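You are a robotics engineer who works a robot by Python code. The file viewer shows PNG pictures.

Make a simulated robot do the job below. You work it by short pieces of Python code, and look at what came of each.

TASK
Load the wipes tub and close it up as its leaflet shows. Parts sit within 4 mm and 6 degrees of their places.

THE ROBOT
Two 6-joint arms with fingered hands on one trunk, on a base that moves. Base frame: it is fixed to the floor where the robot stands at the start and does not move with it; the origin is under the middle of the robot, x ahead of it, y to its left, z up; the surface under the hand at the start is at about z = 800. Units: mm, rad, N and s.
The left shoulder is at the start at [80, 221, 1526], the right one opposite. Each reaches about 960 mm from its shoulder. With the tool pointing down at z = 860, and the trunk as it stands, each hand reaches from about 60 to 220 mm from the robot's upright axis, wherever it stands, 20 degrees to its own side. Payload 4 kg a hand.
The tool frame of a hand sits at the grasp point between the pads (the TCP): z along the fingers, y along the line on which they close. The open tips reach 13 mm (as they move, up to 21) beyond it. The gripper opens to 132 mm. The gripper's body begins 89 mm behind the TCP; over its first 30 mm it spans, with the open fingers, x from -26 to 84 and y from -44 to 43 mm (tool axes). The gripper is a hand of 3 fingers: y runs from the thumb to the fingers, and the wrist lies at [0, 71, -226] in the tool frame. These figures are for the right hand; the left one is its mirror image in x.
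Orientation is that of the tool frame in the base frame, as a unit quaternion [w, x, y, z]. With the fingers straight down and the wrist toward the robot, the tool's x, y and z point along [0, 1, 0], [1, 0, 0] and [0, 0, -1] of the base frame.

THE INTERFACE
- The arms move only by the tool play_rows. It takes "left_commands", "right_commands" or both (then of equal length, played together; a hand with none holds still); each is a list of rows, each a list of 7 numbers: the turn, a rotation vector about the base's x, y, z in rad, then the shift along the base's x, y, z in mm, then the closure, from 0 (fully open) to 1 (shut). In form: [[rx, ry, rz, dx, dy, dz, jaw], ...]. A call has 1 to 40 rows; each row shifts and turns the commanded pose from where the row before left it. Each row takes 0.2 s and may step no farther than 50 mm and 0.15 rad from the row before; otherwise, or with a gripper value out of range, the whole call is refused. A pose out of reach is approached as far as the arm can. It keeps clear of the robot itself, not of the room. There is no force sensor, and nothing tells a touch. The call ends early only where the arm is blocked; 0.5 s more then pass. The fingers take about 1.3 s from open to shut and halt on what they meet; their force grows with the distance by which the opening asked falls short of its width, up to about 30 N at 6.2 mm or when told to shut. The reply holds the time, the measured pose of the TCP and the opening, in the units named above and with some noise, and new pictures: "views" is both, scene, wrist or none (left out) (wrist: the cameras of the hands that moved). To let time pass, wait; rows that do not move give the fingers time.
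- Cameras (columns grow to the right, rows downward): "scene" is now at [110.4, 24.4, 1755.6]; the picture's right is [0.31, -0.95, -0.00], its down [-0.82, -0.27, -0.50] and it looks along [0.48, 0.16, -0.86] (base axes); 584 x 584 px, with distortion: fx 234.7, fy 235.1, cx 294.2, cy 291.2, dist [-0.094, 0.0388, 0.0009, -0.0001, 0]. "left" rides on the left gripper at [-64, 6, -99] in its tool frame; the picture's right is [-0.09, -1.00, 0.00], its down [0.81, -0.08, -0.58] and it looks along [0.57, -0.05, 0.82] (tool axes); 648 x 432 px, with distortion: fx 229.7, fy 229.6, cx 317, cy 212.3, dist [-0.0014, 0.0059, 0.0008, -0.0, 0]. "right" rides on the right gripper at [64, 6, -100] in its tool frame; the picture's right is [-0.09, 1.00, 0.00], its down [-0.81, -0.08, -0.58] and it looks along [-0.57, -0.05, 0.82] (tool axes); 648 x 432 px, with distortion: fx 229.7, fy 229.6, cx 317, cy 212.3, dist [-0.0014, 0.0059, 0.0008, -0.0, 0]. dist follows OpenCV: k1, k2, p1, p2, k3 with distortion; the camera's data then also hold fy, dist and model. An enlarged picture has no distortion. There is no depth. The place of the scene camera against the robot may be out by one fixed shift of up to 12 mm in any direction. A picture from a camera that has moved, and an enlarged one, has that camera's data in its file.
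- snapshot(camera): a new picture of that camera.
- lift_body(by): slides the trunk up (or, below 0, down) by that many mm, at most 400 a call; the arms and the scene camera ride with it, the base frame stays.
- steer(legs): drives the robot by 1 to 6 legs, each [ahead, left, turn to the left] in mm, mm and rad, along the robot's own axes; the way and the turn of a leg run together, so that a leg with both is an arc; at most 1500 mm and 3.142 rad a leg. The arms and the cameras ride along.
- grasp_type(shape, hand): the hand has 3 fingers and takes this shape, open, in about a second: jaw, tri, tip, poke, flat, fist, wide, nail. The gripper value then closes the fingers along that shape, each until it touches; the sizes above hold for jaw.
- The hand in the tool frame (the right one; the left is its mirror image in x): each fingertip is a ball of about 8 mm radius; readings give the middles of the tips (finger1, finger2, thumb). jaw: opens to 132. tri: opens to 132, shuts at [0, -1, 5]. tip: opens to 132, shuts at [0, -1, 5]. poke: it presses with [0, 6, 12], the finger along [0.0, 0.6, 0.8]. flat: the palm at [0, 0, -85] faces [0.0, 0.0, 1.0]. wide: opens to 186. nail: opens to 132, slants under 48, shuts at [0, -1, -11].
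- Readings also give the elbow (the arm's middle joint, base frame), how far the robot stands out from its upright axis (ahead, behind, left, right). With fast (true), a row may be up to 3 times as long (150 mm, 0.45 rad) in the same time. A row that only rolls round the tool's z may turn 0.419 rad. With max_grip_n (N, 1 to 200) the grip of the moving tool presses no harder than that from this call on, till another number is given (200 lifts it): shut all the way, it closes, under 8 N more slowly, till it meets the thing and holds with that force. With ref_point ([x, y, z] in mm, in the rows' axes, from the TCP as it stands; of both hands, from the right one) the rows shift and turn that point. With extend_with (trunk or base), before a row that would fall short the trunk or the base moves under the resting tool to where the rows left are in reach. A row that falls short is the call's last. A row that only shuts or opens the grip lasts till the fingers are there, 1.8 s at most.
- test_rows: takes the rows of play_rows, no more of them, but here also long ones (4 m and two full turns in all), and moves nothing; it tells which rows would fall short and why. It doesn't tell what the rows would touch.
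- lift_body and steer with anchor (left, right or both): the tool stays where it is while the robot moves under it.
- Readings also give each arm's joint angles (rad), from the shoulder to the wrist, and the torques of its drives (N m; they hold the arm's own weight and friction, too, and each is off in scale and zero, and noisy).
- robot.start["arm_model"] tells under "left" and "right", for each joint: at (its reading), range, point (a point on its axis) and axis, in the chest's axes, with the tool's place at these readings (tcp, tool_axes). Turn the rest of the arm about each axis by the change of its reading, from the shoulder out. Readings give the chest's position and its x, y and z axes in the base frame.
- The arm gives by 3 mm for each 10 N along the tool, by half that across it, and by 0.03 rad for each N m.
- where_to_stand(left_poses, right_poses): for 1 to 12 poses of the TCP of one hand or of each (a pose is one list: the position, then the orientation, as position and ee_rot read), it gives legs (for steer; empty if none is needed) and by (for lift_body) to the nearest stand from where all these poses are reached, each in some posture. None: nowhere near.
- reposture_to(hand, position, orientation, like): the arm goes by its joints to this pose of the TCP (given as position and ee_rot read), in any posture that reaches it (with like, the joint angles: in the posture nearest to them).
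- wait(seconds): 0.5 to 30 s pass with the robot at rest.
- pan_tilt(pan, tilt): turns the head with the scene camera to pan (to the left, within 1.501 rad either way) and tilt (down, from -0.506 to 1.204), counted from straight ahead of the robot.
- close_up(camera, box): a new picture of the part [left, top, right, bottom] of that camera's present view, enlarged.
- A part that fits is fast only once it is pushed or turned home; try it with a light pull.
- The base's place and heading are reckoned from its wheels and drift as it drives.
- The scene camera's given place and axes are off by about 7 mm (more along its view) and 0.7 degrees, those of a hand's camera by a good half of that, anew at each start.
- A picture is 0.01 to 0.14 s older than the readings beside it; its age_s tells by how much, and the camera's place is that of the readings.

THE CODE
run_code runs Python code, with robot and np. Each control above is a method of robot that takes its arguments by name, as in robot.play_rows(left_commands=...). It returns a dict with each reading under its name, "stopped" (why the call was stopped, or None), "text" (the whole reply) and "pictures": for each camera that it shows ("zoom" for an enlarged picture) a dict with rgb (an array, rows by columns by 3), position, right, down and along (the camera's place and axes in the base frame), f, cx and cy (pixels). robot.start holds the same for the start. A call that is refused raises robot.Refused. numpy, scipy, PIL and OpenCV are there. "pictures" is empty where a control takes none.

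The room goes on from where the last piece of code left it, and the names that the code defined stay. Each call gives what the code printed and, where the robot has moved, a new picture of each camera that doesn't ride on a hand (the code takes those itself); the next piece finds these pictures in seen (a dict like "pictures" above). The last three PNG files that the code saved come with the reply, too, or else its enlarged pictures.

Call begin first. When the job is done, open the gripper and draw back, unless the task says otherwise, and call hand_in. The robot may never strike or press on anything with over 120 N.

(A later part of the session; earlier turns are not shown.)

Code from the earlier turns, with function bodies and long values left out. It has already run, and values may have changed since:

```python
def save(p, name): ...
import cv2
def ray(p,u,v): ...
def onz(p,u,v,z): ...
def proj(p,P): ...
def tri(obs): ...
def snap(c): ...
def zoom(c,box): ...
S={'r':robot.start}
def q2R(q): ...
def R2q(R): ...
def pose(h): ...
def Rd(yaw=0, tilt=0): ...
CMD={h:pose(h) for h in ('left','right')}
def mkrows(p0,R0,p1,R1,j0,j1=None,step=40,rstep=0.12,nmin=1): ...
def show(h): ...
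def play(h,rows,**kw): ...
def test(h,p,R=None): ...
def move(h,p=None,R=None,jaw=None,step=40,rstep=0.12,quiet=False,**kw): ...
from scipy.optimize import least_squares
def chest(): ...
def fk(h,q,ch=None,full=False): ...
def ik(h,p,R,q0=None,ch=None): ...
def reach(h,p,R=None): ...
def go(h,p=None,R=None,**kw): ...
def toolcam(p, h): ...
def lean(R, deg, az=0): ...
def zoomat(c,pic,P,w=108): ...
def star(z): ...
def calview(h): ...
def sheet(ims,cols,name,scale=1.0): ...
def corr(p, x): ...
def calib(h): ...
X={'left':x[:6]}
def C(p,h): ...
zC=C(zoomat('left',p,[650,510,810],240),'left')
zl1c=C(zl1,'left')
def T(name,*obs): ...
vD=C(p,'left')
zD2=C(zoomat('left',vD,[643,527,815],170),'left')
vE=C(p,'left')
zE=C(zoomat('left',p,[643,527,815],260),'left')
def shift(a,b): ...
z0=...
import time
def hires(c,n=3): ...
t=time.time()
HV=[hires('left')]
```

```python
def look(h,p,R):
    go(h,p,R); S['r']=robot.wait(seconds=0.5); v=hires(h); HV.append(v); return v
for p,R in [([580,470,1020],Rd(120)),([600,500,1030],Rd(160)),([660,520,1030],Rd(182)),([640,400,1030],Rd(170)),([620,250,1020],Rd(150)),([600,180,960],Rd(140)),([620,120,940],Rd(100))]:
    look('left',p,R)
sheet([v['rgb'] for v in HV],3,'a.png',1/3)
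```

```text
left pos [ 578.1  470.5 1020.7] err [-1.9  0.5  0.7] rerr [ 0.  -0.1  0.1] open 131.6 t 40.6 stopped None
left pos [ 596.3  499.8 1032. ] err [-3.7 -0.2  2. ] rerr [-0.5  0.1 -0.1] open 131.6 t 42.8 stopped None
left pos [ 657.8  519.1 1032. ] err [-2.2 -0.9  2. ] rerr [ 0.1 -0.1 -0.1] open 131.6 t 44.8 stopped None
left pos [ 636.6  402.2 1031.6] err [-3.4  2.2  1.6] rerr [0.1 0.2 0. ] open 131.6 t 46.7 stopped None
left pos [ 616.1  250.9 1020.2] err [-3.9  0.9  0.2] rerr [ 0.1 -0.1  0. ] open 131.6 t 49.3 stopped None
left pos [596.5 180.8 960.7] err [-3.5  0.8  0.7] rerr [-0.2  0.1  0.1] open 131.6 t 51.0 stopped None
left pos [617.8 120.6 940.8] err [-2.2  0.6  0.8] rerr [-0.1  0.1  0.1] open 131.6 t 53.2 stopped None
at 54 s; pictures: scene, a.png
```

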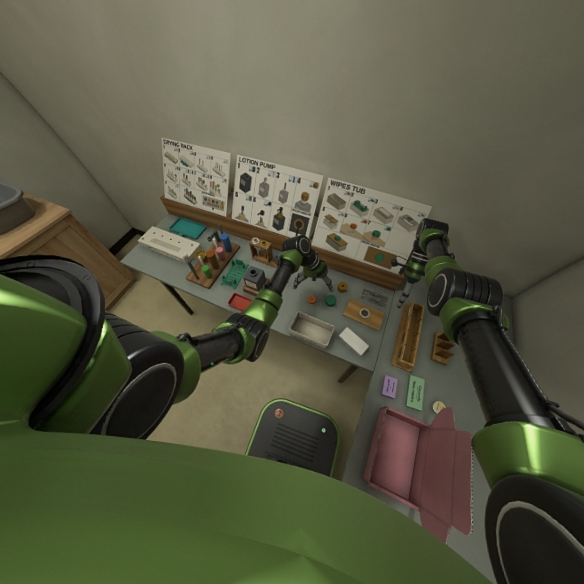

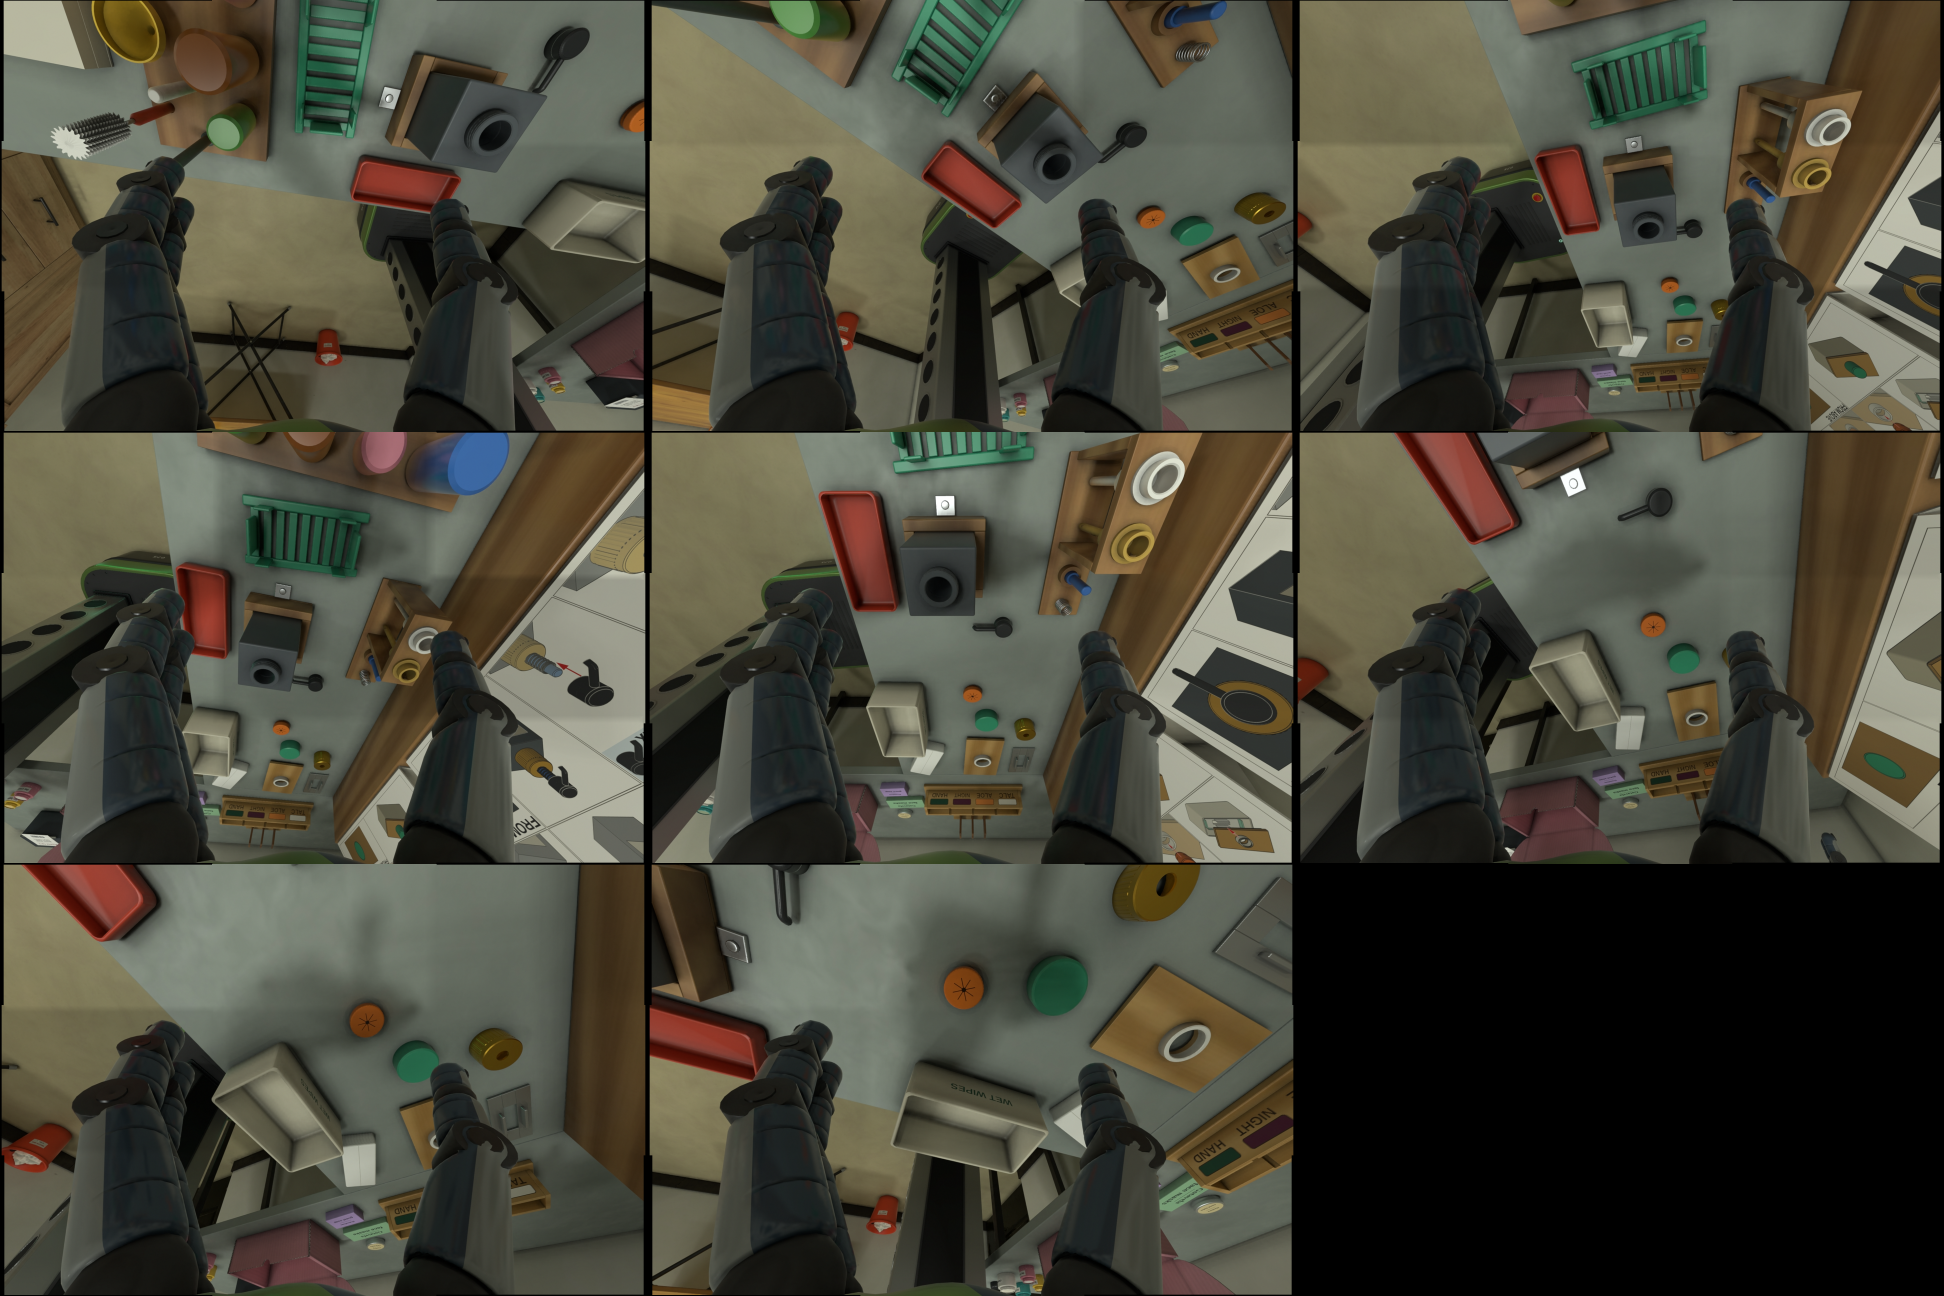

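```python
for p,R in [([620,40,940],Rd(140)),([560,0,950],Rd(120)),([600,-10,950],Rd(80)),([600,60,950],lean(Rd(30),20)),([600,90,960],lean(Rd(-20),20)),([560,70,950],Rd(-70)),([530,110,960],Rd(-110)),([560,130,930],Rd(-150))]:
    look('left',p,R)
sheet([v['rgb'] for v in HV[8:]],3,'a.png',1/3)
```

```text
left pos [619.5  40.9 942.1] err [-0.5  0.9  2.1] rerr [-0.1 -0.  -0. ] open 131.6 t 55.4 stopped None
left pos [559.4   0.3 951.8] err [-0.6  0.3  1.8] rerr [-0.1  0.2  0.1] open 131.6 t 57.2 stopped None
left pos [599.3 -11.7 952.3] err [-0.7 -1.7  2.3] rerr [-0.1  0.1 -0.1] open 131.6 t 59.6 stopped None
left pos [597.8  61.8 951.5] err [-2.2  1.8  1.5] rerr [-0.2  0.   0.2] open 131.6 t 62.3 stopped None
left hand would fall short: row 6, 7, 8 (row 6: joint 5 at its end (1 is at the shoulder); short by 4.0 mm and 0.105 rad; the last pose is in reach with the trunk moved by 50.0 mm; with extend_with the robot looks for a place from which the rows are in reach)
left fingertips at the last pose, as now bent (base frame): [[661.0, 55.0, 979.0], [669.0, 77.0, 982.0], [533.0, 117.0, 934.0]]
Traceback (most recent call last):
  File "code27", line 3, in <module>
    look('left',p,R)
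    ~~~~^^^^^^^^^^^^
  File "code26", line 3, in look
    go(h,p,R); S['r']=robot.wait(seconds=0.5); v=hires(h); HV.append(v); return v
    ~~^^^^^^^
  File "code7", line 11, in go
    if not reach(h,p,R): raise RuntimeError('not in reach')
                         ^^^^^^^^^^^^^^^^^^^^^^^^^^^^^^^^^^
RuntimeError: not in reach
at 63 s; pictures: scene, 261_zoom.png, 262_zoom.png, 263_zoom.png
```

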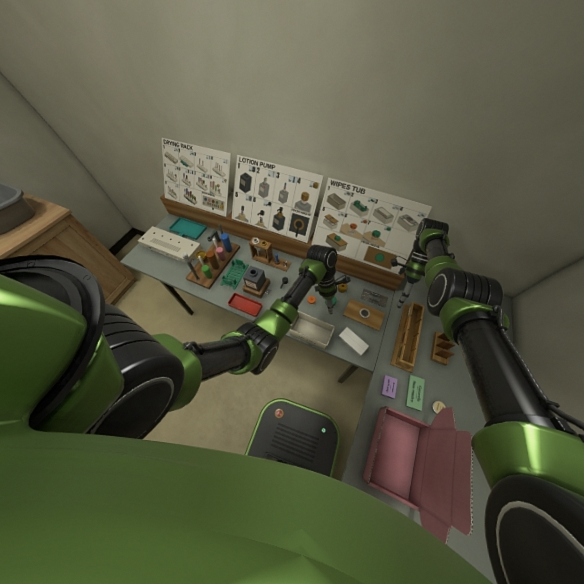

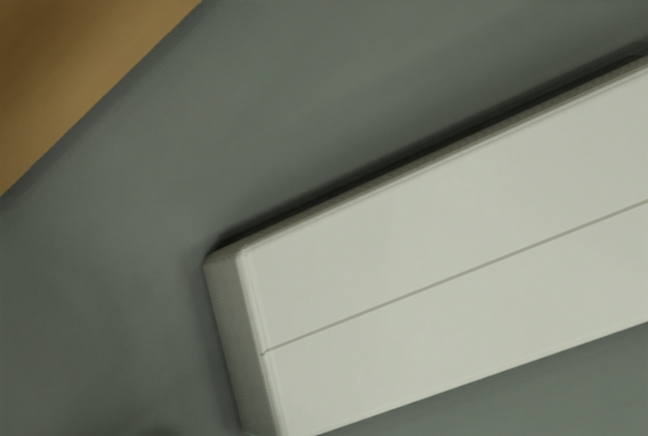

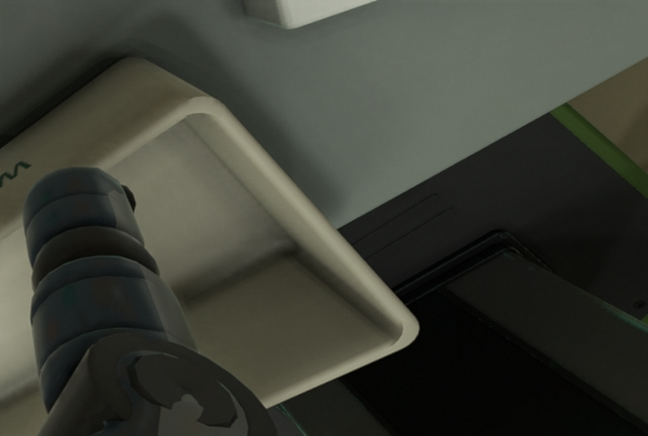

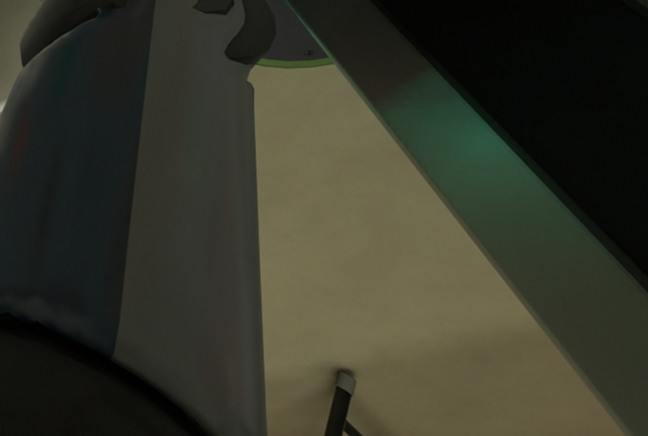

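```python
sift=cv2.SIFT_create(contrastThreshold=0.012,edgeThreshold=8)
def fmask(h):
    m=np.full((1296,1944),255,np.uint8)
    polys=[[(170,1296),(200,700),(330,520),(450,450),(570,470),(600,620),(580,900),(640,1296)],[(1160,1296),(1270,900),(1275,600),(1350,575),(1430,610),(1570,850),(1560,1296)],[(500,1296),(500,1240),(1200,1240),(1200,1296)]]
    for p in polys: cv2.fillPoly(m,[np.array(p)],0)
    m[:,:20]=0;m[:,-20:]=0;m[:8]=0
    return m if h=='left' else np.roll(m[:,::-1],-39,1).copy()
def feats(v):
    if 'kp' not in v:
        g=cv2.cvtColor(v['rgb'],cv2.COLOR_RGB2GRAY)
        kp,de=sift.detectAndCompute(g,fmask(v['h'])); v['kp']=np.array([k.pt for k in kp])-0.25; v['de']=np.sqrt(de/de.sum(1,keepdims=True)); v['sz']=np.array([k.size for k in kp])
    return v['kp'],v['de']
def rays(v,uv):
    d=np.array(v['along'])+np.outer((uv[:,0]-v['cx'])/v['f'],v['right'])+np.outer((uv[:,1]-v['cy'])/v['f'],v['down'])
    return d/np.linalg.norm(d,axis=1,keepdims=True)
def match(i,j):
    a,b=HV[i],HV[j]; ka,da=feats(a);kb,db=feats(b)
    A,B=C(a,a['h']),C(b,b['h']); ra,rb=rays(A,ka),rays(B,kb); t=B['position']-A['position']
    n=np.cross(ra,t); n/=np.linalg.norm(n,axis=1,keepdims=True)
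    E=np.abs(n@rb.T)
    D=2-2*da@db.T; D[E>0.03]=9; D[a['sz']>14]=9; D[:,b['sz']>14]=9
    o=np.argsort(D,1)[:,:2]; d1=D[np.arange(len(ka)),o[:,0]]; d2=D[np.arange(len(ka)),o[:,1]]
    ok=(d1<0.16)&(d1<0.55*d2)&(np.argmin(D,0)[o[:,0]]==np.arange(len(ka)))
    ia=np.where(ok)[0]; ib=o[ia,0]
    if len(ia)<10: return []
    K=np.array([[a['f'],0,a['cx']],[0,a['f'],a['cy']],[0,0,1]])
    Em,inl=cv2.findEssentialMat(ka[ia],kb[ib],K,cv2.RANSAC,0.999,1.2)
    return [(x,y) for x,y,k in zip(ia,ib,inl.ravel()) if k]
MM={}
def allmatch():
    for i in range(len(HV)):
        for j in range(i+1,len(HV)):
            if (i,j) not in MM: MM[i,j]=match(i,j)
allmatch()
print([len(v['kp']) for v in HV]); 
Mx=np.zeros((len(HV),len(HV)),int)
for (i,j),m in MM.items(): Mx[i,j]=len(m)
print(Mx)
```

```text
[1792, 1548, 1787, 2207, 1686, 1153, 934, 1276, 1126, 1191, 1178, 823]
[[  0  58  29  32  12   8  15  24   8   6  17   8]
 [  0   0  79  35  52  57  23  74  45  29  50   7]
 [  0   0   0 150 171  59  30  20  29  13  13   7]
 [  0   0   0   0 151  45  24  12  27   8   9   6]
 [  0   0   0   0   0  92  54  25  59  26  26   0]
 [  0   0   0   0   0   0  95  42  93  35  42   0]
 [  0   0   0   0   0   0   0  55  85  30  25   0]
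 [  0   0   0   0   0   0   0   0 116  31  97   8]
 [  0   0   0   0   0   0   0   0   0  79  66  11]
 [  0   0   0   0   0   0   0   0   0   0  29  22]
 [  0   0   0   0   0   0   0   0   0   0   0  14]
 [  0   0   0   0   0   0   0   0   0   0   0   0]]
at 63 s; pictures: none, as the robot has not moved
```

```python
def bundle(sp=0.7,sr=0.002,minm=14):
    pairs=[(i,j,np.array(m)) for (i,j),m in MM.items() if len(m)>=minm]
    hands=['left','right']; n=len(HV)
    def views(x):
        out=[]
        for k,v in enumerate(HV):
            hi=hands.index(v['h']); q=corr(v,x[6*hi:6*hi+6]+x[14+6*k:20+6*k]); q['f']=v['f']*(1+x[12+hi]); out.append(q)
        return out
    def f(x,split=False):
        V=views(x); res=[]
        for i,j,m in pairs:
            ra,rb=rays(V[i],V[i]['kp'][m[:,0]]),rays(V[j],V[j]['kp'][m[:,1]]); t=V[j]['position']-V[i]['position']; t/=np.linalg.norm(t)
            na=np.cross(ra,t); nb=np.cross(rb,t)
            res.append((na*rb).sum(1)/np.sqrt((na**2).sum(1)+(nb**2).sum(1))*689/0.6)
        res=np.concatenate(res)
        rob=np.sign(res)*np.sqrt(np.log1p(res**2))
        pri=np.r_[x[:3]/.007,x[3:6]/3,x[6:9]/.007,x[9:12]/3,x[12:14]/0.005,(x[14:].reshape(-1,6)/np.r_[[sr]*3,[sp]*3]).ravel()]
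        if split: return res
        return np.r_[rob*w,pri] if robust else np.r_[np.sign(res)*np.sqrt(2*(np.sqrt(1+res**2)-1)),pri]
    x=np.zeros(14+6*n); x[:6]=X['left']; w=1
    sc=np.r_[[.002]*3,[1]*3,[.002]*3,[1]*3,.002,.002,np.tile(np.r_[[.002]*3,[1]*3],n)]
    robust=False; x=least_squares(f,x,x_scale=sc,max_nfev=25).x
    robust=True; s=least_squares(f,x,x_scale=sc,max_nfev=25); x=s.x
    r=f(x,True)*0.6; sd=np.sqrt(np.diag(np.linalg.inv(s.jac.T@s.jac)))
    print('median px',np.median(np.abs(r)),'n',len(r),'inl',(np.abs(r)<1.5).mean())
    for hi in (0,1): print(hands[hi],np.degrees(x[6*hi:6*hi+3]),x[6*hi+3:6*hi+6],'f',x[12+hi],'sd',np.degrees(sd[6*hi:6*hi+3]),sd[6*hi+3:6*hi+6],sd[12+hi])
    e=x[14:].reshape(-1,6); print(np.c_[np.degrees(e[:,:3]),e[:,3:]].round(2))
    return x,views(x)
xb,BV=bundle(1.0,0.004)
```

```text
median px 0.13183891530428002 n 2563 inl 0.9664455715957861
left [-0.045  0.083 -0.11 ] [ 2.737 -2.578 -3.409] f 0.0007843245303226051 sd [0.096 0.099 0.113] [0.601 1.58  2.079] 0.0007909932919030293
right [0. 0. 0.] [-0. -0.  0.] f 1.2712823629595033e-22 sd [0.401 0.401 0.401] [3. 3. 3.] 0.005
[[-0.04 -0.01  0.15 -0.11 -0.56 -0.37]
 [ 0.01  0.09  0.05  1.14  1.03 -0.9 ]
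 [ 0.06 -0.17 -0.01 -1.03 -0.71  0.9 ]
 [ 0.05 -0.21  0.07  1.51 -0.14 -0.78]
 [-0.02 -0.04 -0.05  0.08 -0.23  0.57]
 [-0.06  0.06 -0.03 -1.51  0.88  0.11]
 [-0.08 -0.03 -0.04  0.13 -0.04  0.6 ]
 [ 0.12  0.05 -0.08 -0.24  1.23  0.47]
 [ 0.02  0.09 -0.05  0.28 -0.08 -1.15]
 [-0.04  0.21 -0.06  0.22  0.09 -0.43]
 [ 0.02  0.21 -0.04 -1.15 -0.83 -0.03]
 [-0.07 -0.21  0.05  0.99 -0.92  0.63]]
at 63 s; pictures: none, as the robot has not moved
```

```python
def crop(v,P,w=400,h=300,s=1.6):
    u,vv=proj(v,P)[0]; l,t=u-w/2,vv-h/2
    M=np.array([[s,0,-l*s],[0,s,-t*s]]); q={k:v[k] for k in ('position','right','down','along')}
    q.update(rgb=cv2.warpAffine(v['rgb'],M,(int(w*s),int(h*s)),flags=cv2.INTER_CUBIC),f=v['f']*s,cx=(v['cx']-l)*s,cy=(v['cy']-t)*s); return q
def ortho(v,z,c,w=200,h=120,res=4,yaw=0):
    # picture's right = direction yaw, picture's up = yaw+90 (seen from above)
    ex=np.array([np.cos(np.radians(yaw)),np.sin(np.radians(yaw)),0]); ey=np.array([-ex[1],ex[0],0])
    a=(np.arange(int(w*res))-w*res/2)/res; b=(h*res/2-np.arange(int(h*res)))/res
    A,B=np.meshgrid(a,b); P=np.array([c[0],c[1],z])+A[...,None]*ex+B[...,None]*ey
    uv=proj(v,P.reshape(-1,3)).reshape(A.shape+(2,)).astype(np.float32)
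    return cv2.remap(v['rgb'],uv[...,0],uv[...,1],cv2.INTER_CUBIC)
def grid(im,res=4,step=10):
    im=im.copy(); H,W=im.shape[:2]
    for k in range(-30,31):
        for l in range(-30,31):
            x,y=int(W/2+k*step*res),int(H/2-l*step*res)
            if 0<=x<W and 0<=y<H: cv2.drawMarker(im,(x,y),(255,255,0) if (k%5 or l%5) else (255,0,0),cv2.MARKER_CROSS,3 if (k%5 or l%5) else 9,1)
    return im
# feature cloud
def cloud(V):
    out=[]
    for (i,j),m in MM.items():
        if len(m)<14: continue
        for a,b in m:
            x,e=tri([(V[i],*V[i]['kp'][a]),(V[j],*V[j]['kp'][b])])
            d1=x-V[i]['position'];d2=x-V[j]['position']; ang=np.degrees(np.arccos(d1@d2/np.linalg.norm(d1)/np.linalg.norm(d2)))
            if e[0]<0.3 and ang>8: out.append(np.r_[x,ang])
    return np.array(out)
PC=cloud(BV)
for name,c,r in [('screw',(618,455),12),('screw2',(618,325),15),('noz',(626,123),12),('plate',(725,-165),50),('cradle',(643,527),50)]:
    k=np.hypot(PC[:,0]-c[0],PC[:,1]-c[1])<r; print(name); print(PC[k][:12].round(1))
cr=[crop(BV[k],[643,527,820],500,380,1.6) for k in (2,3,0,1)]
sheet([c['rgb'] for c in cr],2,'a.png')
```

```text
screw
[]
screw2
[]
noz
[[627.3 125.6 824.4  50.2]
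 [627.3 125.6 824.4  50.2]
 [636.6 119.4 816.2  38.7]
 [627.1 122.8 816.7  62.6]
 [627.2 113.2 832.6  16.3]
 [623.9 112.8 817.2  15.5]]
plate
[[ 733.4 -181.8  803.6   24.5]
 [ 746.8 -183.   803.3    9. ]
 [ 758.5 -132.4  815.3   11. ]
 [ 759.5 -134.3  815.7   10.9]
 [ 746.4 -181.1  804.5   18.4]
 [ 746.6 -183.   806.    18.2]
 [ 745.8 -179.9  806.    10.9]
 [ 756.6 -132.4  815.1   12.3]
 [ 758.4 -132.2  815.5   12.3]]
cradle
[[ 633.6  499.7 1103.2   48.5]
 [ 601.9  499.4  803.5    8. ]
 [ 655.7  530.6 1026.3   20.7]
 [ 606.2  553.8  802.4   11. ]
 [ 612.8  553.9  800.4   10.9]
 [ 622.1  553.9  801.6   11. ]
 [ 629.2  553.9  799.9   10.9]
 [ 638.4  553.8  801.3   11. ]
 [ 645.5  553.7  799.2   10.9]
 [ 602.   499.1  802.5   10.7]
 [ 605.8  497.8  801.9   10.6]
 [ 613.1  498.1  800.6   10.6]]
at 63 s; pictures: a.png
```

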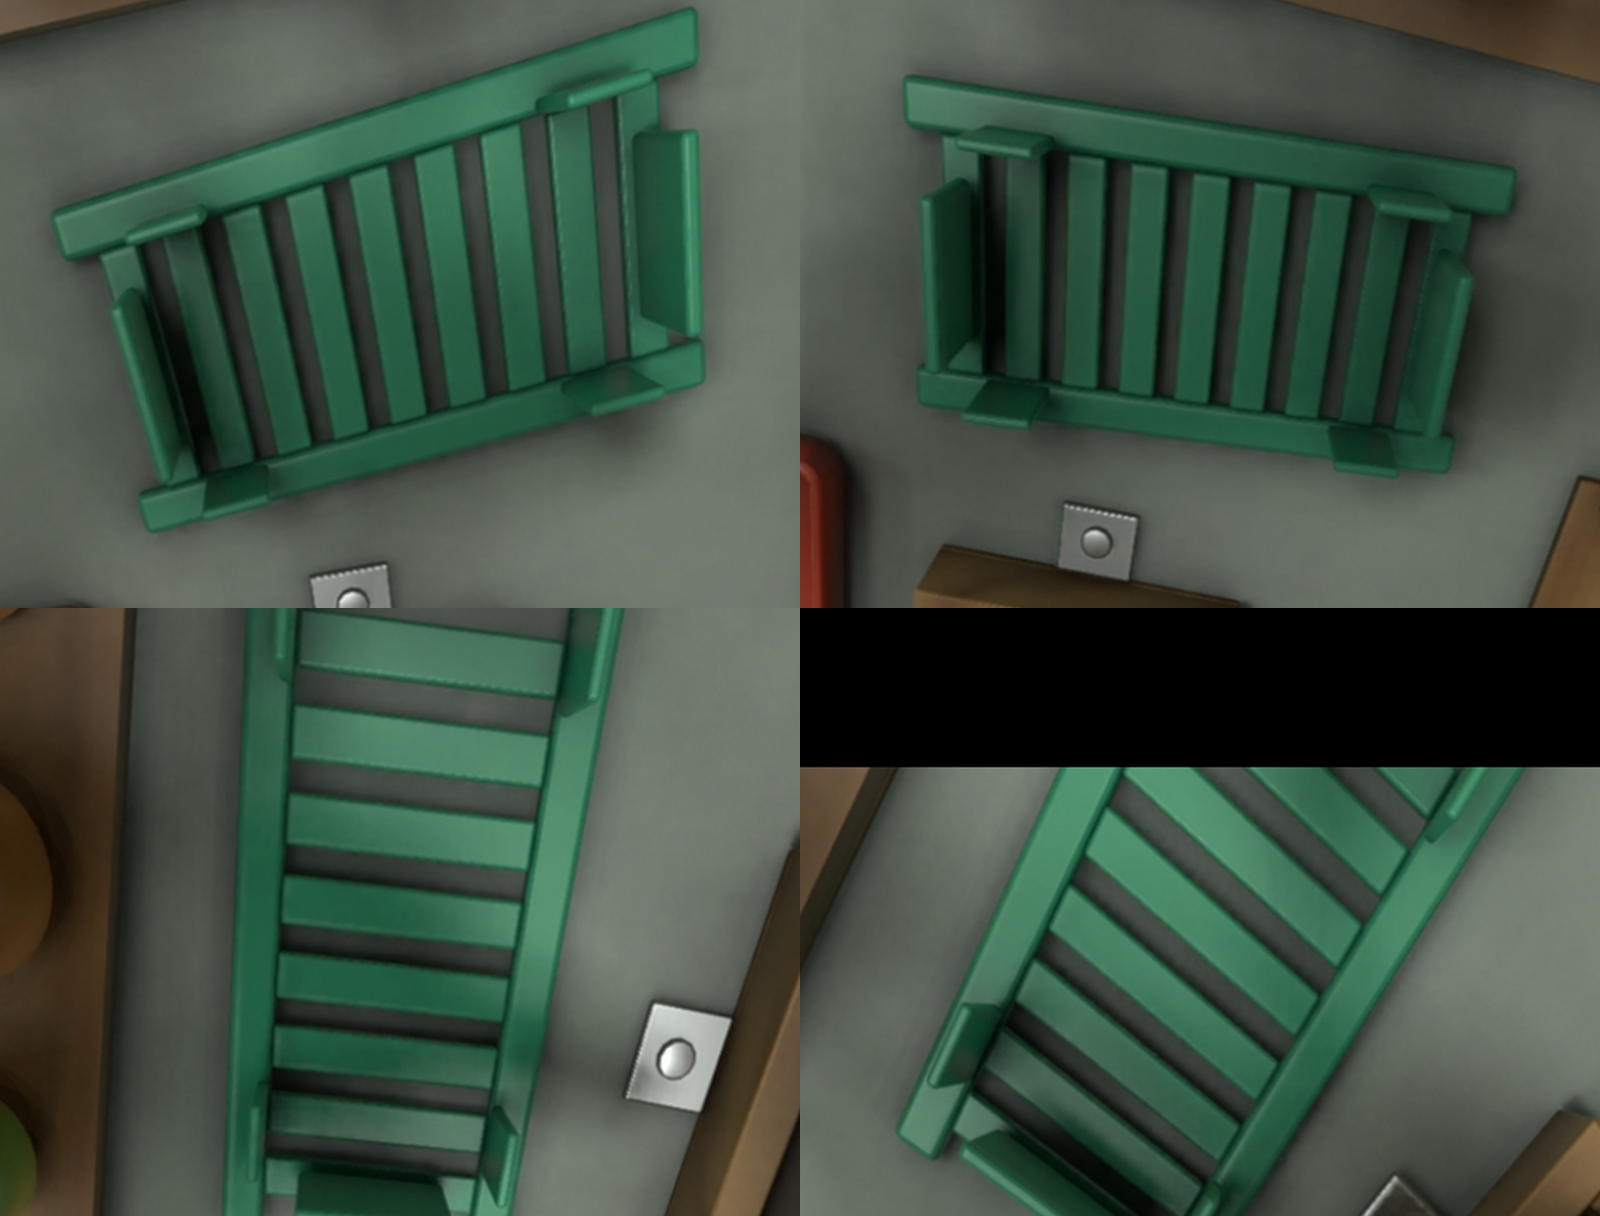

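```python
a,b,c,d=cr
def o(k,u,v): return (cr[k],u-800*(k%2),v-608*(k//2))
T('screw',o(1,1096,543),o(2,676,1058),o(0,353,603))
T('near-left rail',o(0,53,214),o(1,904,77),o(3,897,1132))
T('far-left rail',o(0,695,9),o(1,1516,172))
T('near-right rail',o(0,149,531),o(1,920,403))
T('far-right rail',o(0,704,380),o(1,1449,471))
T('near tab L',o(0,117,309),o(1,928,201),o(3,965,1153))
T('near tab R',o(0,166,479),o(1,933,371))
T('far tab L',o(0,690,134),o(1,1466,276))
T('far tab R',o(0,695,333),o(1,1432,433))
T('side near R',o(0,235,508),o(1,997,421),o(2,505,1168))
T('side far R',o(0,628,403),o(1,1366,470))
sheet([grid(ortho(BV[3],808,(643,527))),grid(ortho(BV[2],808,(643,527))),grid(ortho(BV[3],843,(643,527))),grid(ortho(BV[2],843,(643,527)))],2,'a.png')
```

```text
screw [616.691 449.347 801.292] [0.26, 0.18, 0.4]
near-left rail [563.162 566.335 799.88 ] [0.17, 0.17, 0.04]
far-left rail [722.174 566.011 798.33 ] [0.15, 0.15]
near-right rail [562.792 485.075 798.79 ] [0.16, 0.16]
far-right rail [723.182 484.437 795.764] [0.12, 0.12]
near tab L [577.267 545.03  838.741] [0.08, 0.38, 0.43]
near tab R [577.295 506.197 839.21 ] [0.09, 0.09]
far tab L [707.456 545.398 839.075] [0.17, 0.17]
far tab R [708.283 505.763 835.698] [0.53, 0.53]
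side near R [592.275 494.144 834.272] [0.5, 0.3, 0.53]
side far R [692.677 493.363 833.606] [0.1, 0.1]
at 63 s; pictures: a.png
```

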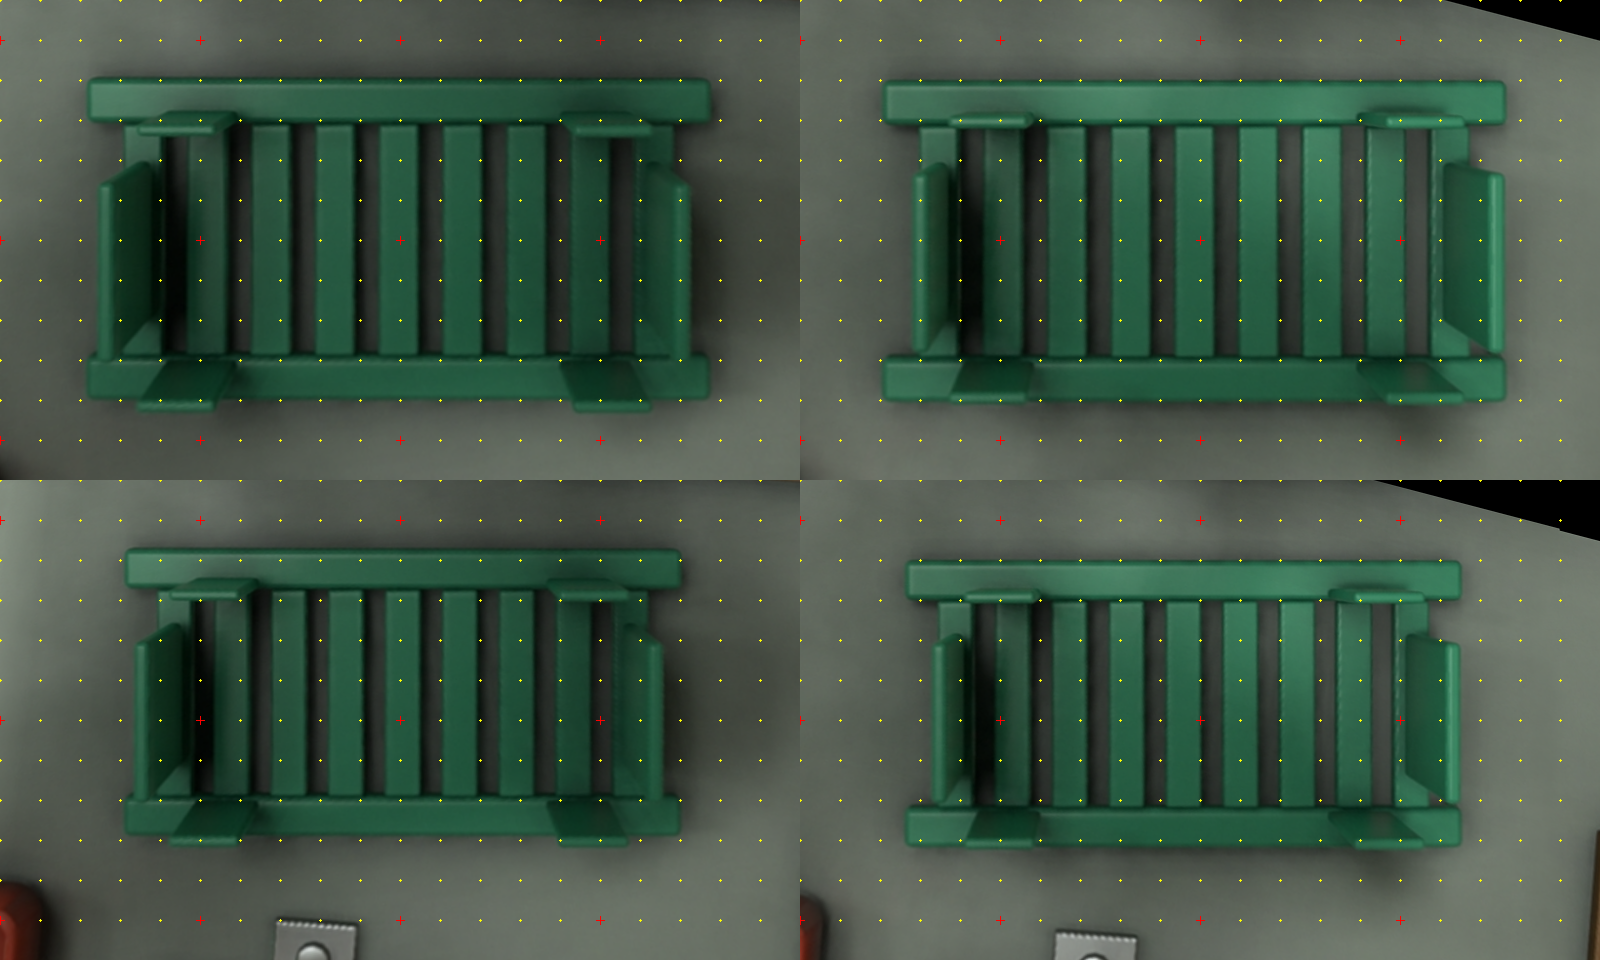

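```python
X['left']=xb[:6].copy()
ks=[6,7,9,10]
sheet([grid(ortho(BV[k],860,(472,77),200,120,4,84)) for k in ks],2,'a.png')
sheet([BV[k]['rgb'] for k in (8,9,10,11)],2,'b.png',0.5)
```

```text
at 63 s; pictures: a.png, b.png
```

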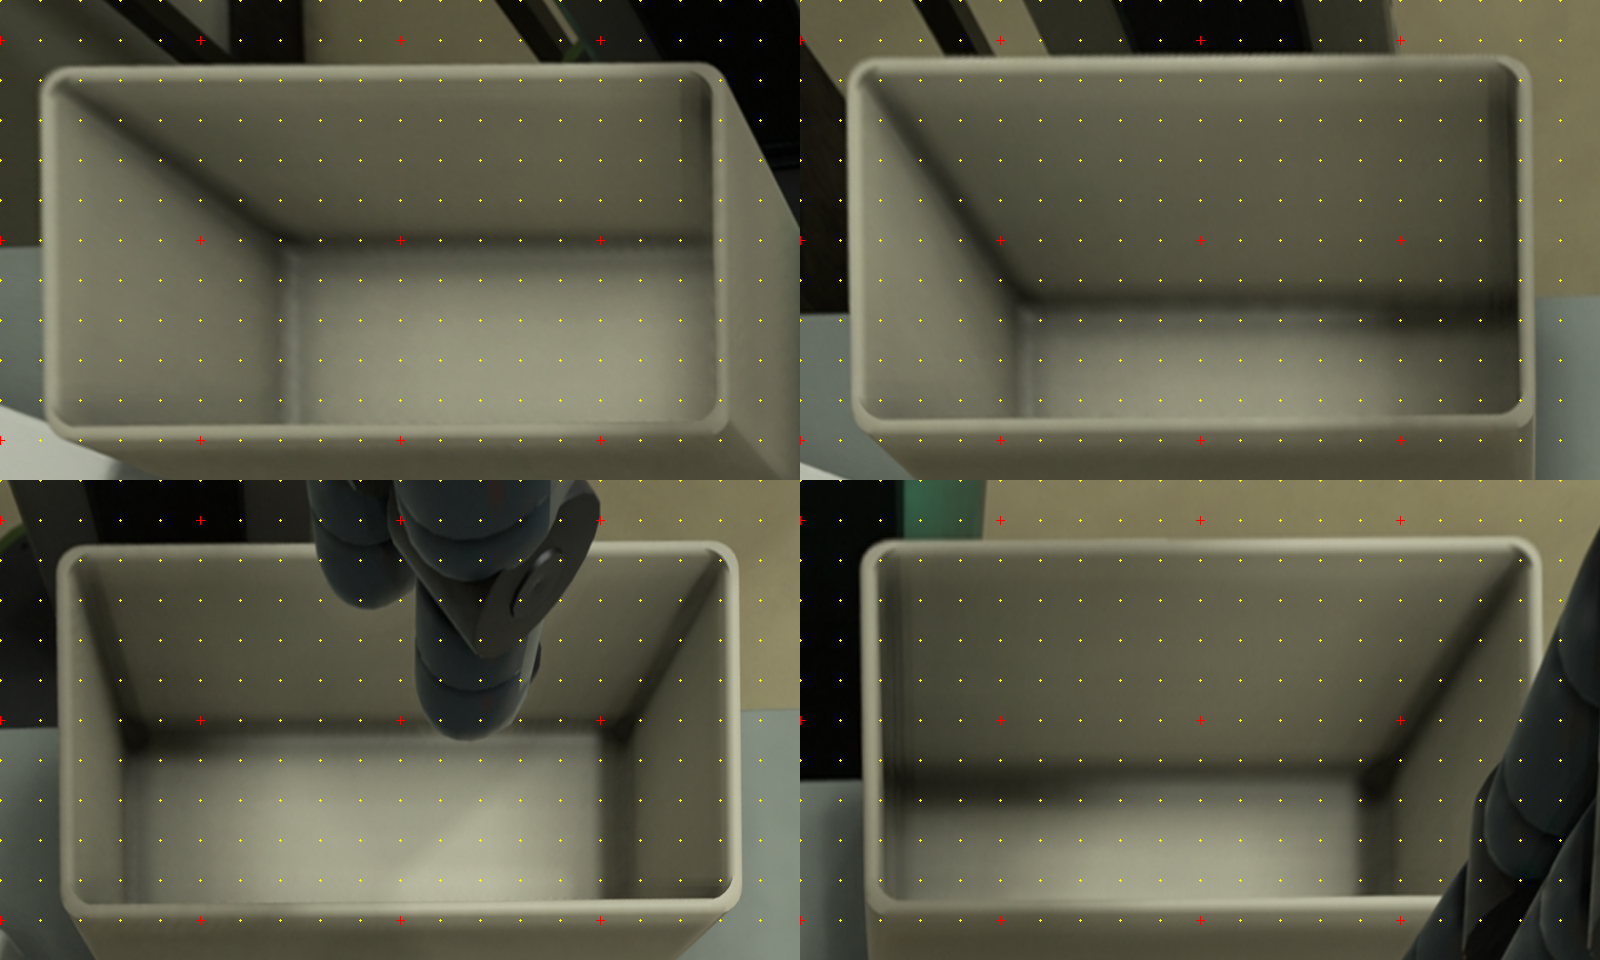

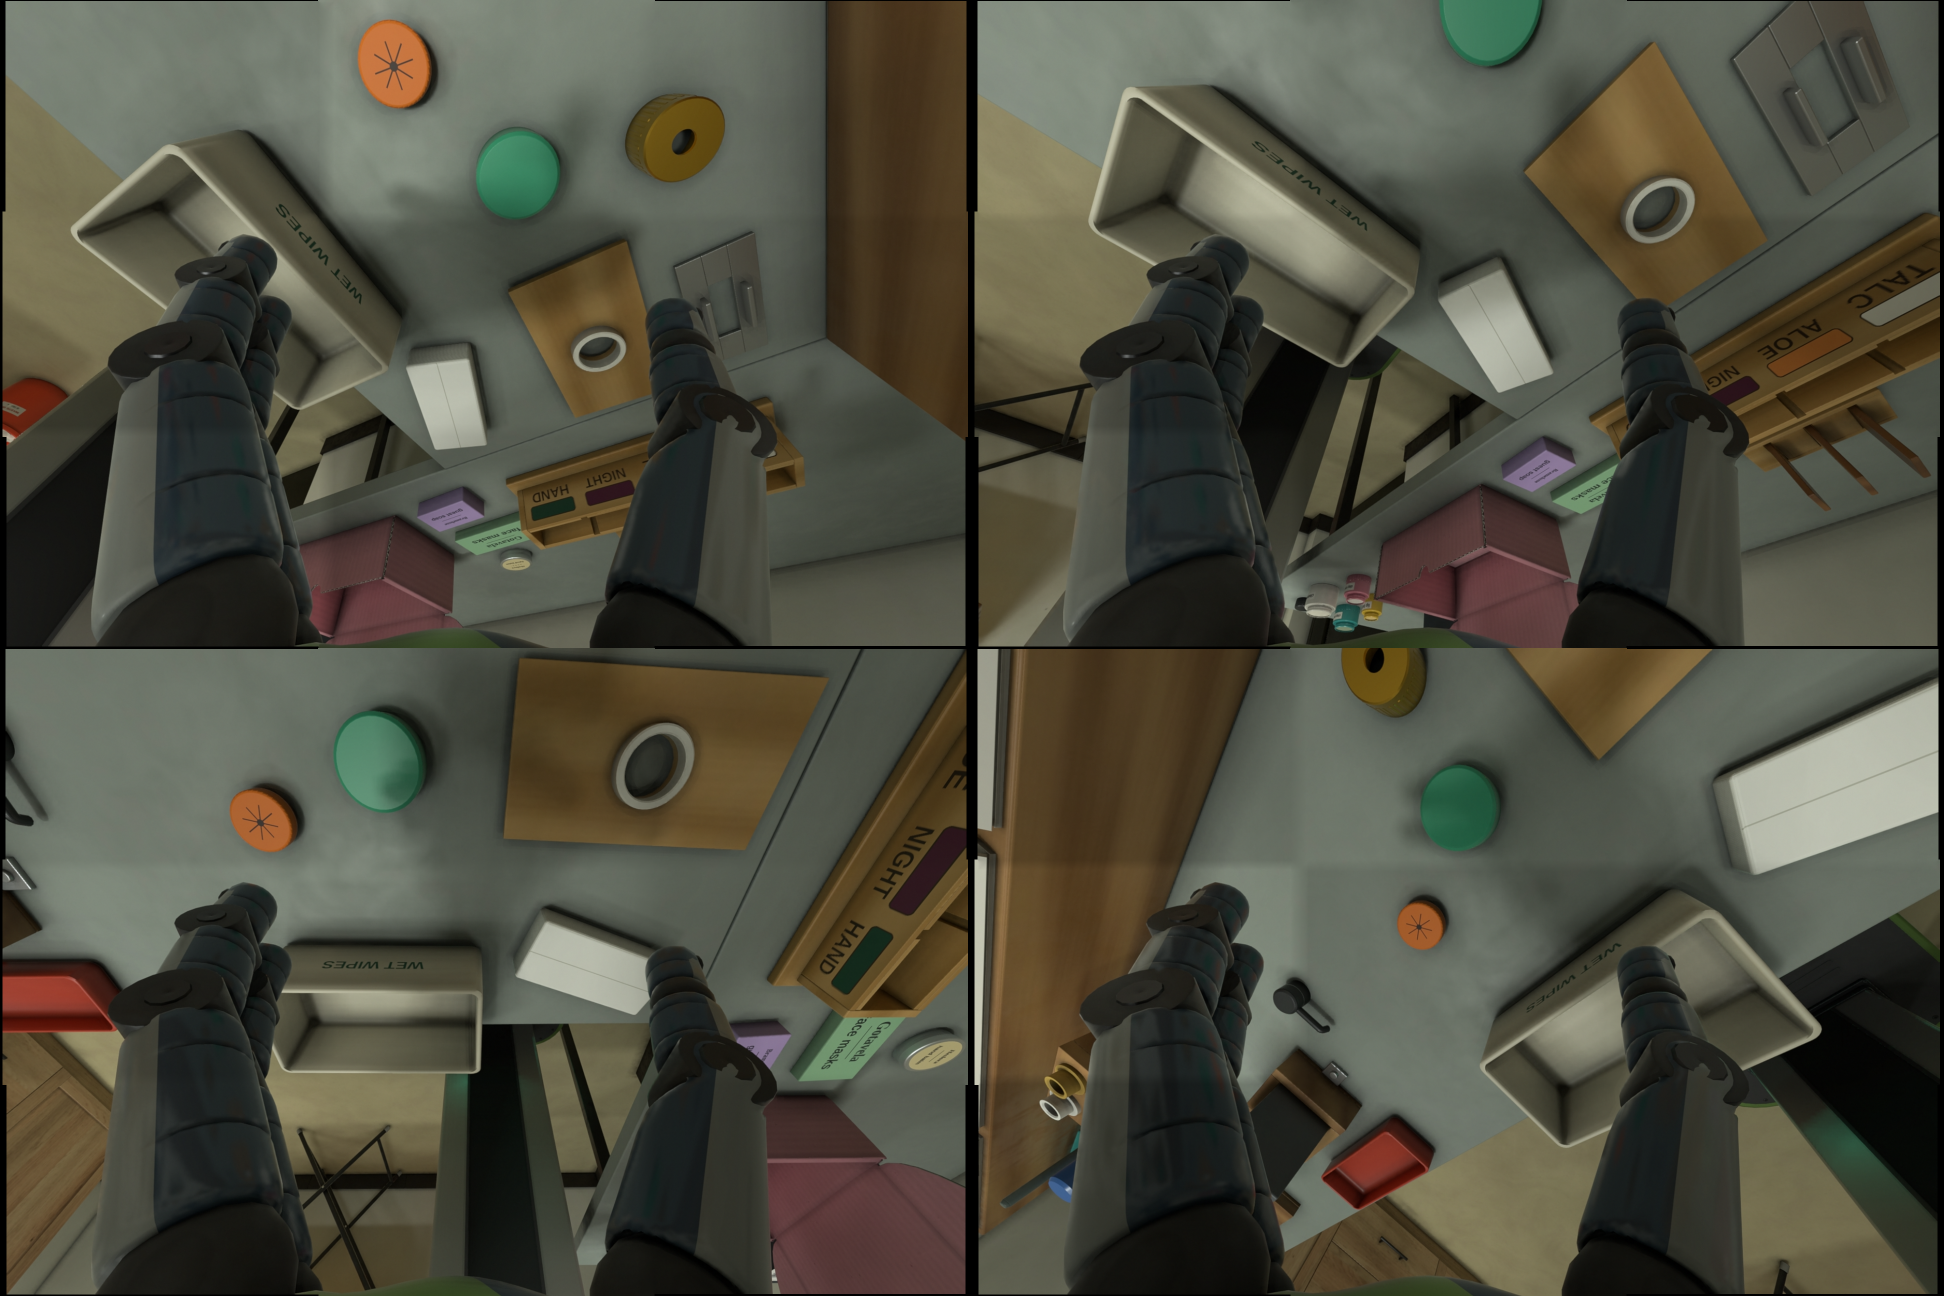

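```python
def b(k,u,v):
    return (BV[k],(u-972*((k-8)%2))*2+.5,(v-648*((k-8)//2))*2+.5)
T('wipes c1',b(9,1438,297),b(10,516,970),b(11,1757,873),b(8,408,366))
T('wipes c2',b(9,1501,270),b(10,543,920),b(11,1729,778),b(8,472,361))
T('wipes c3',b(9,1500,392),b(10,637,1015),b(8,435,449))
T('wipes c4',b(9,1552,372),b(8,487,445))
T('lid c1',b(9,1524,172),b(10,504,838),b(11,1598,758),b(8,509,292))
T('lid c2',b(9,1655,44),b(10,519,659),b(8,627,241))
T('lid c3',b(10,745,850),b(8,577,417))
T('lid c4',b(9,1768,242),b(10,828,678))
T('ring',b(9,1659,211),b(10,654,766),b(8,599,350))
T('noz',b(8,394,66),b(10,260,823),b(11,1419,927))
T('cap',b(8,517,175),b(10,379,761),b(11,1458,808))
T('plate c1',b(9,1732,61),b(8,675,267))
T('plate c3',b(9,1811,194),b(8,703,368))
sheet([grid(ortho(BV[k],828,(482,-108),160,100,5,64),5) for k in (8,9,10,11)],2,'a.png')
```

```text
wipes c1 [496.02  -39.977 821.745] [0.95, 2.6, 1.86, 1.76]
wipes c2 [547.825 -59.22  832.388] [1.6, 1.72, 1.77, 2.67]
wipes c3 [ 443.711 -146.257  825.648] [1.11, 0.78, 0.78]
wipes c4 [ 497.376 -160.963  833.386] [0.85, 0.85]
lid c1 [603.301 -33.308 812.02 ] [0.2, 0.34, 0.48, 0.68]
lid c2 [693.564 -44.756 813.418] [0.98, 0.67, 0.88]
lid c3 [ 583.68  -197.018  815.528] [1.1, 1.1]
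lid c4 [ 671.871 -208.056  816.484] [0.82, 0.82]
ring [ 638.719 -123.101  818.391] [0.31, 0.16, 0.15]
noz [626.869 122.494 817.17 ] [0.57, 0.31, 0.32]
cap [653.526  38.196 816.02 ] [0.43, 0.86, 0.57]
plate c1 [719.099 -93.787 800.802] [0.4, 0.4]
plate c3 [ 707.267 -202.257  812.48 ] [0.65, 0.65]
at 63 s; pictures: a.png
```

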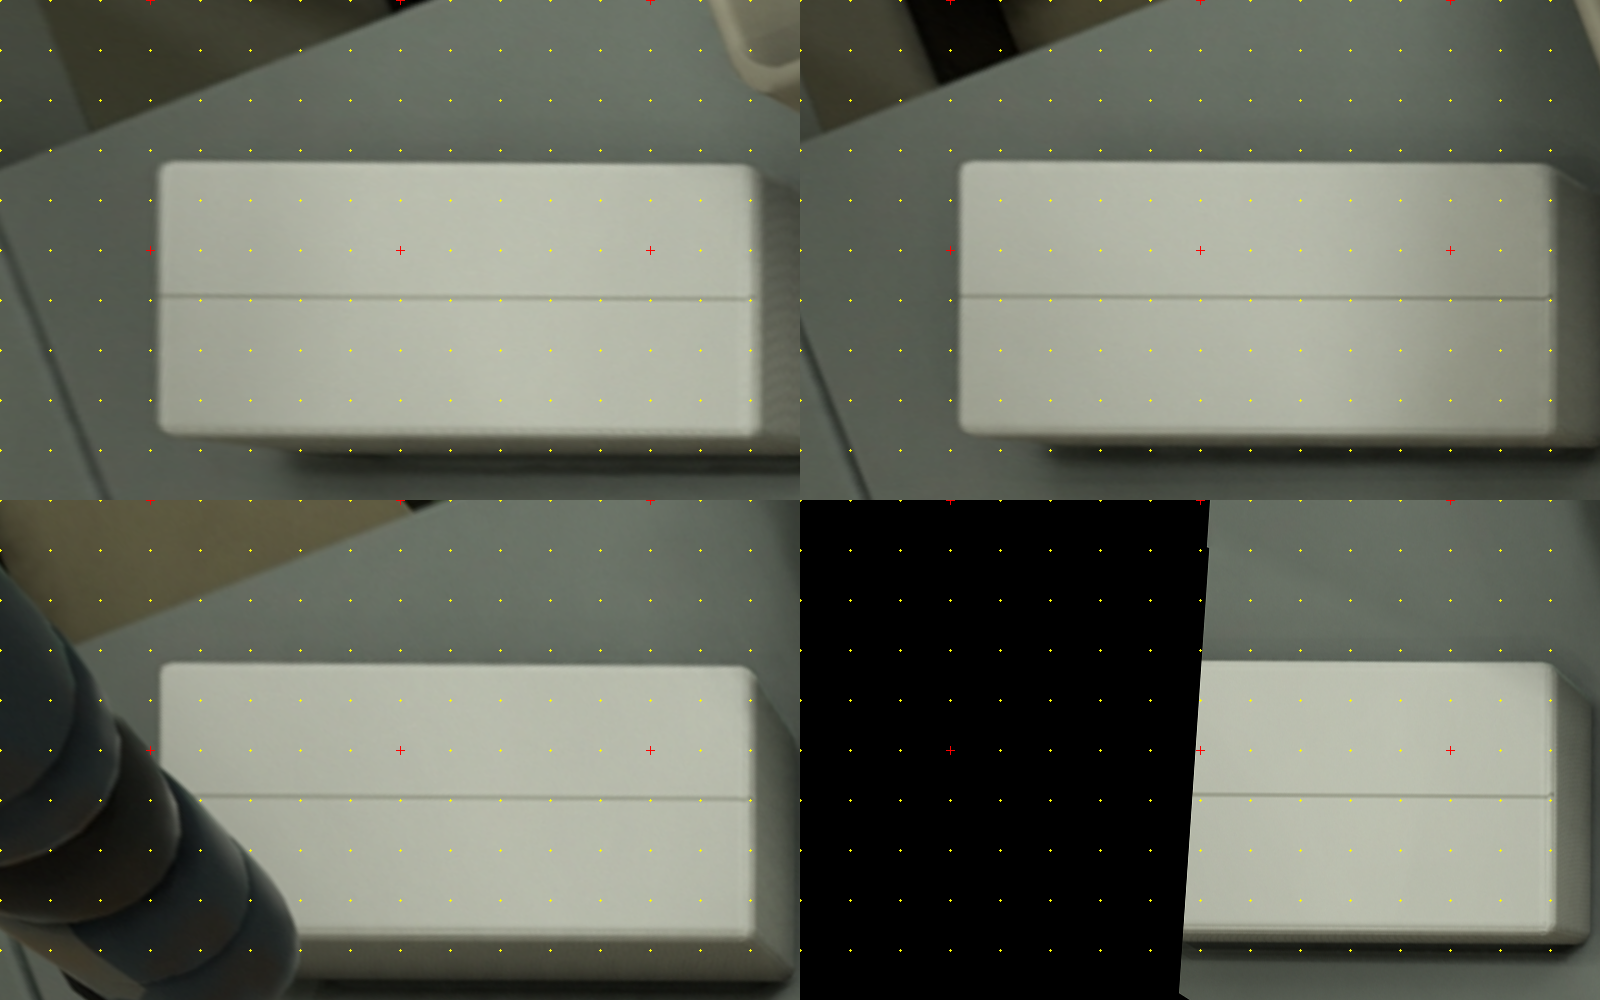

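```python
go('left',[590,120,980],Rd(100))
go('left',[500,300,1000],Rd(130))
print(pose('right'),CMD['right'])
CMD['right']=(CMD['right'][0],CMD['right'][1])
for p,R in [([670,-150,990],lean(Rd(40),10)),([620,-120,950],Rd(90)),([560,-60,940],Rd(120)),([620,-110,930],Rd(160))]:
    look('right',p,R)
sheet([v['rgb'] for v in HV[12:]],2,'a.png',0.5)
```

```text
left pos [588.3 121.1 981. ] err [-1.7  1.1  1. ] rerr [ 0.  0. -0.] open 131.6 t 65.5 stopped None
left pos [ 496.8  300.  1000.4] err [-3.2  0.   0.4] rerr [-0.4 -0.2  0.1] open 131.6 t 67.3 stopped None
(array([ 676.1, -206.5, 1018.3]), Rotation.from_matrix(array([[ 0.   ,  1.   , -0.003],
                            [ 1.   ,  0.   ,  0.   ],
                            [ 0.   , -0.003, -1.   ]]))) (array([ 676.7, -207. , 1016.5]), Rotation.from_matrix(array([[ 0.,  1.,  0.],
                            [ 1.,  0.,  0.],
                            [ 0.,  0., -1.]])))
right hand would fall short: row 2, 3, 4, 5, 6 (row 2: joint 3 at its end (1 is at the shoulder); short by 10.0 mm and 0.122 rad; another posture of the arm reaches the last pose; with extend_with the robot looks for a place from which the rows are in reach)
right fingertips at the last pose, as now bent (base frame): [[715.0, -93.0, 996.0], [730.0, -111.0, 999.0], [610.0, -198.0, 979.0]]
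Traceback (most recent call last):
  File "code34", line 7, in <module>
    look('right',p,R)
    ~~~~^^^^^^^^^^^^^
  File "code26", line 3, in look
    go(h,p,R); S['r']=robot.wait(seconds=0.5); v=hires(h); HV.append(v); return v
    ~~^^^^^^^
  File "code7", line 11, in go
    if not reach(h,p,R): raise RuntimeError('not in reach')
                         ^^^^^^^^^^^^^^^^^^^^^^^^^^^^^^^^^^
RuntimeError: not in reach
at 67 s; pictures: scene
```

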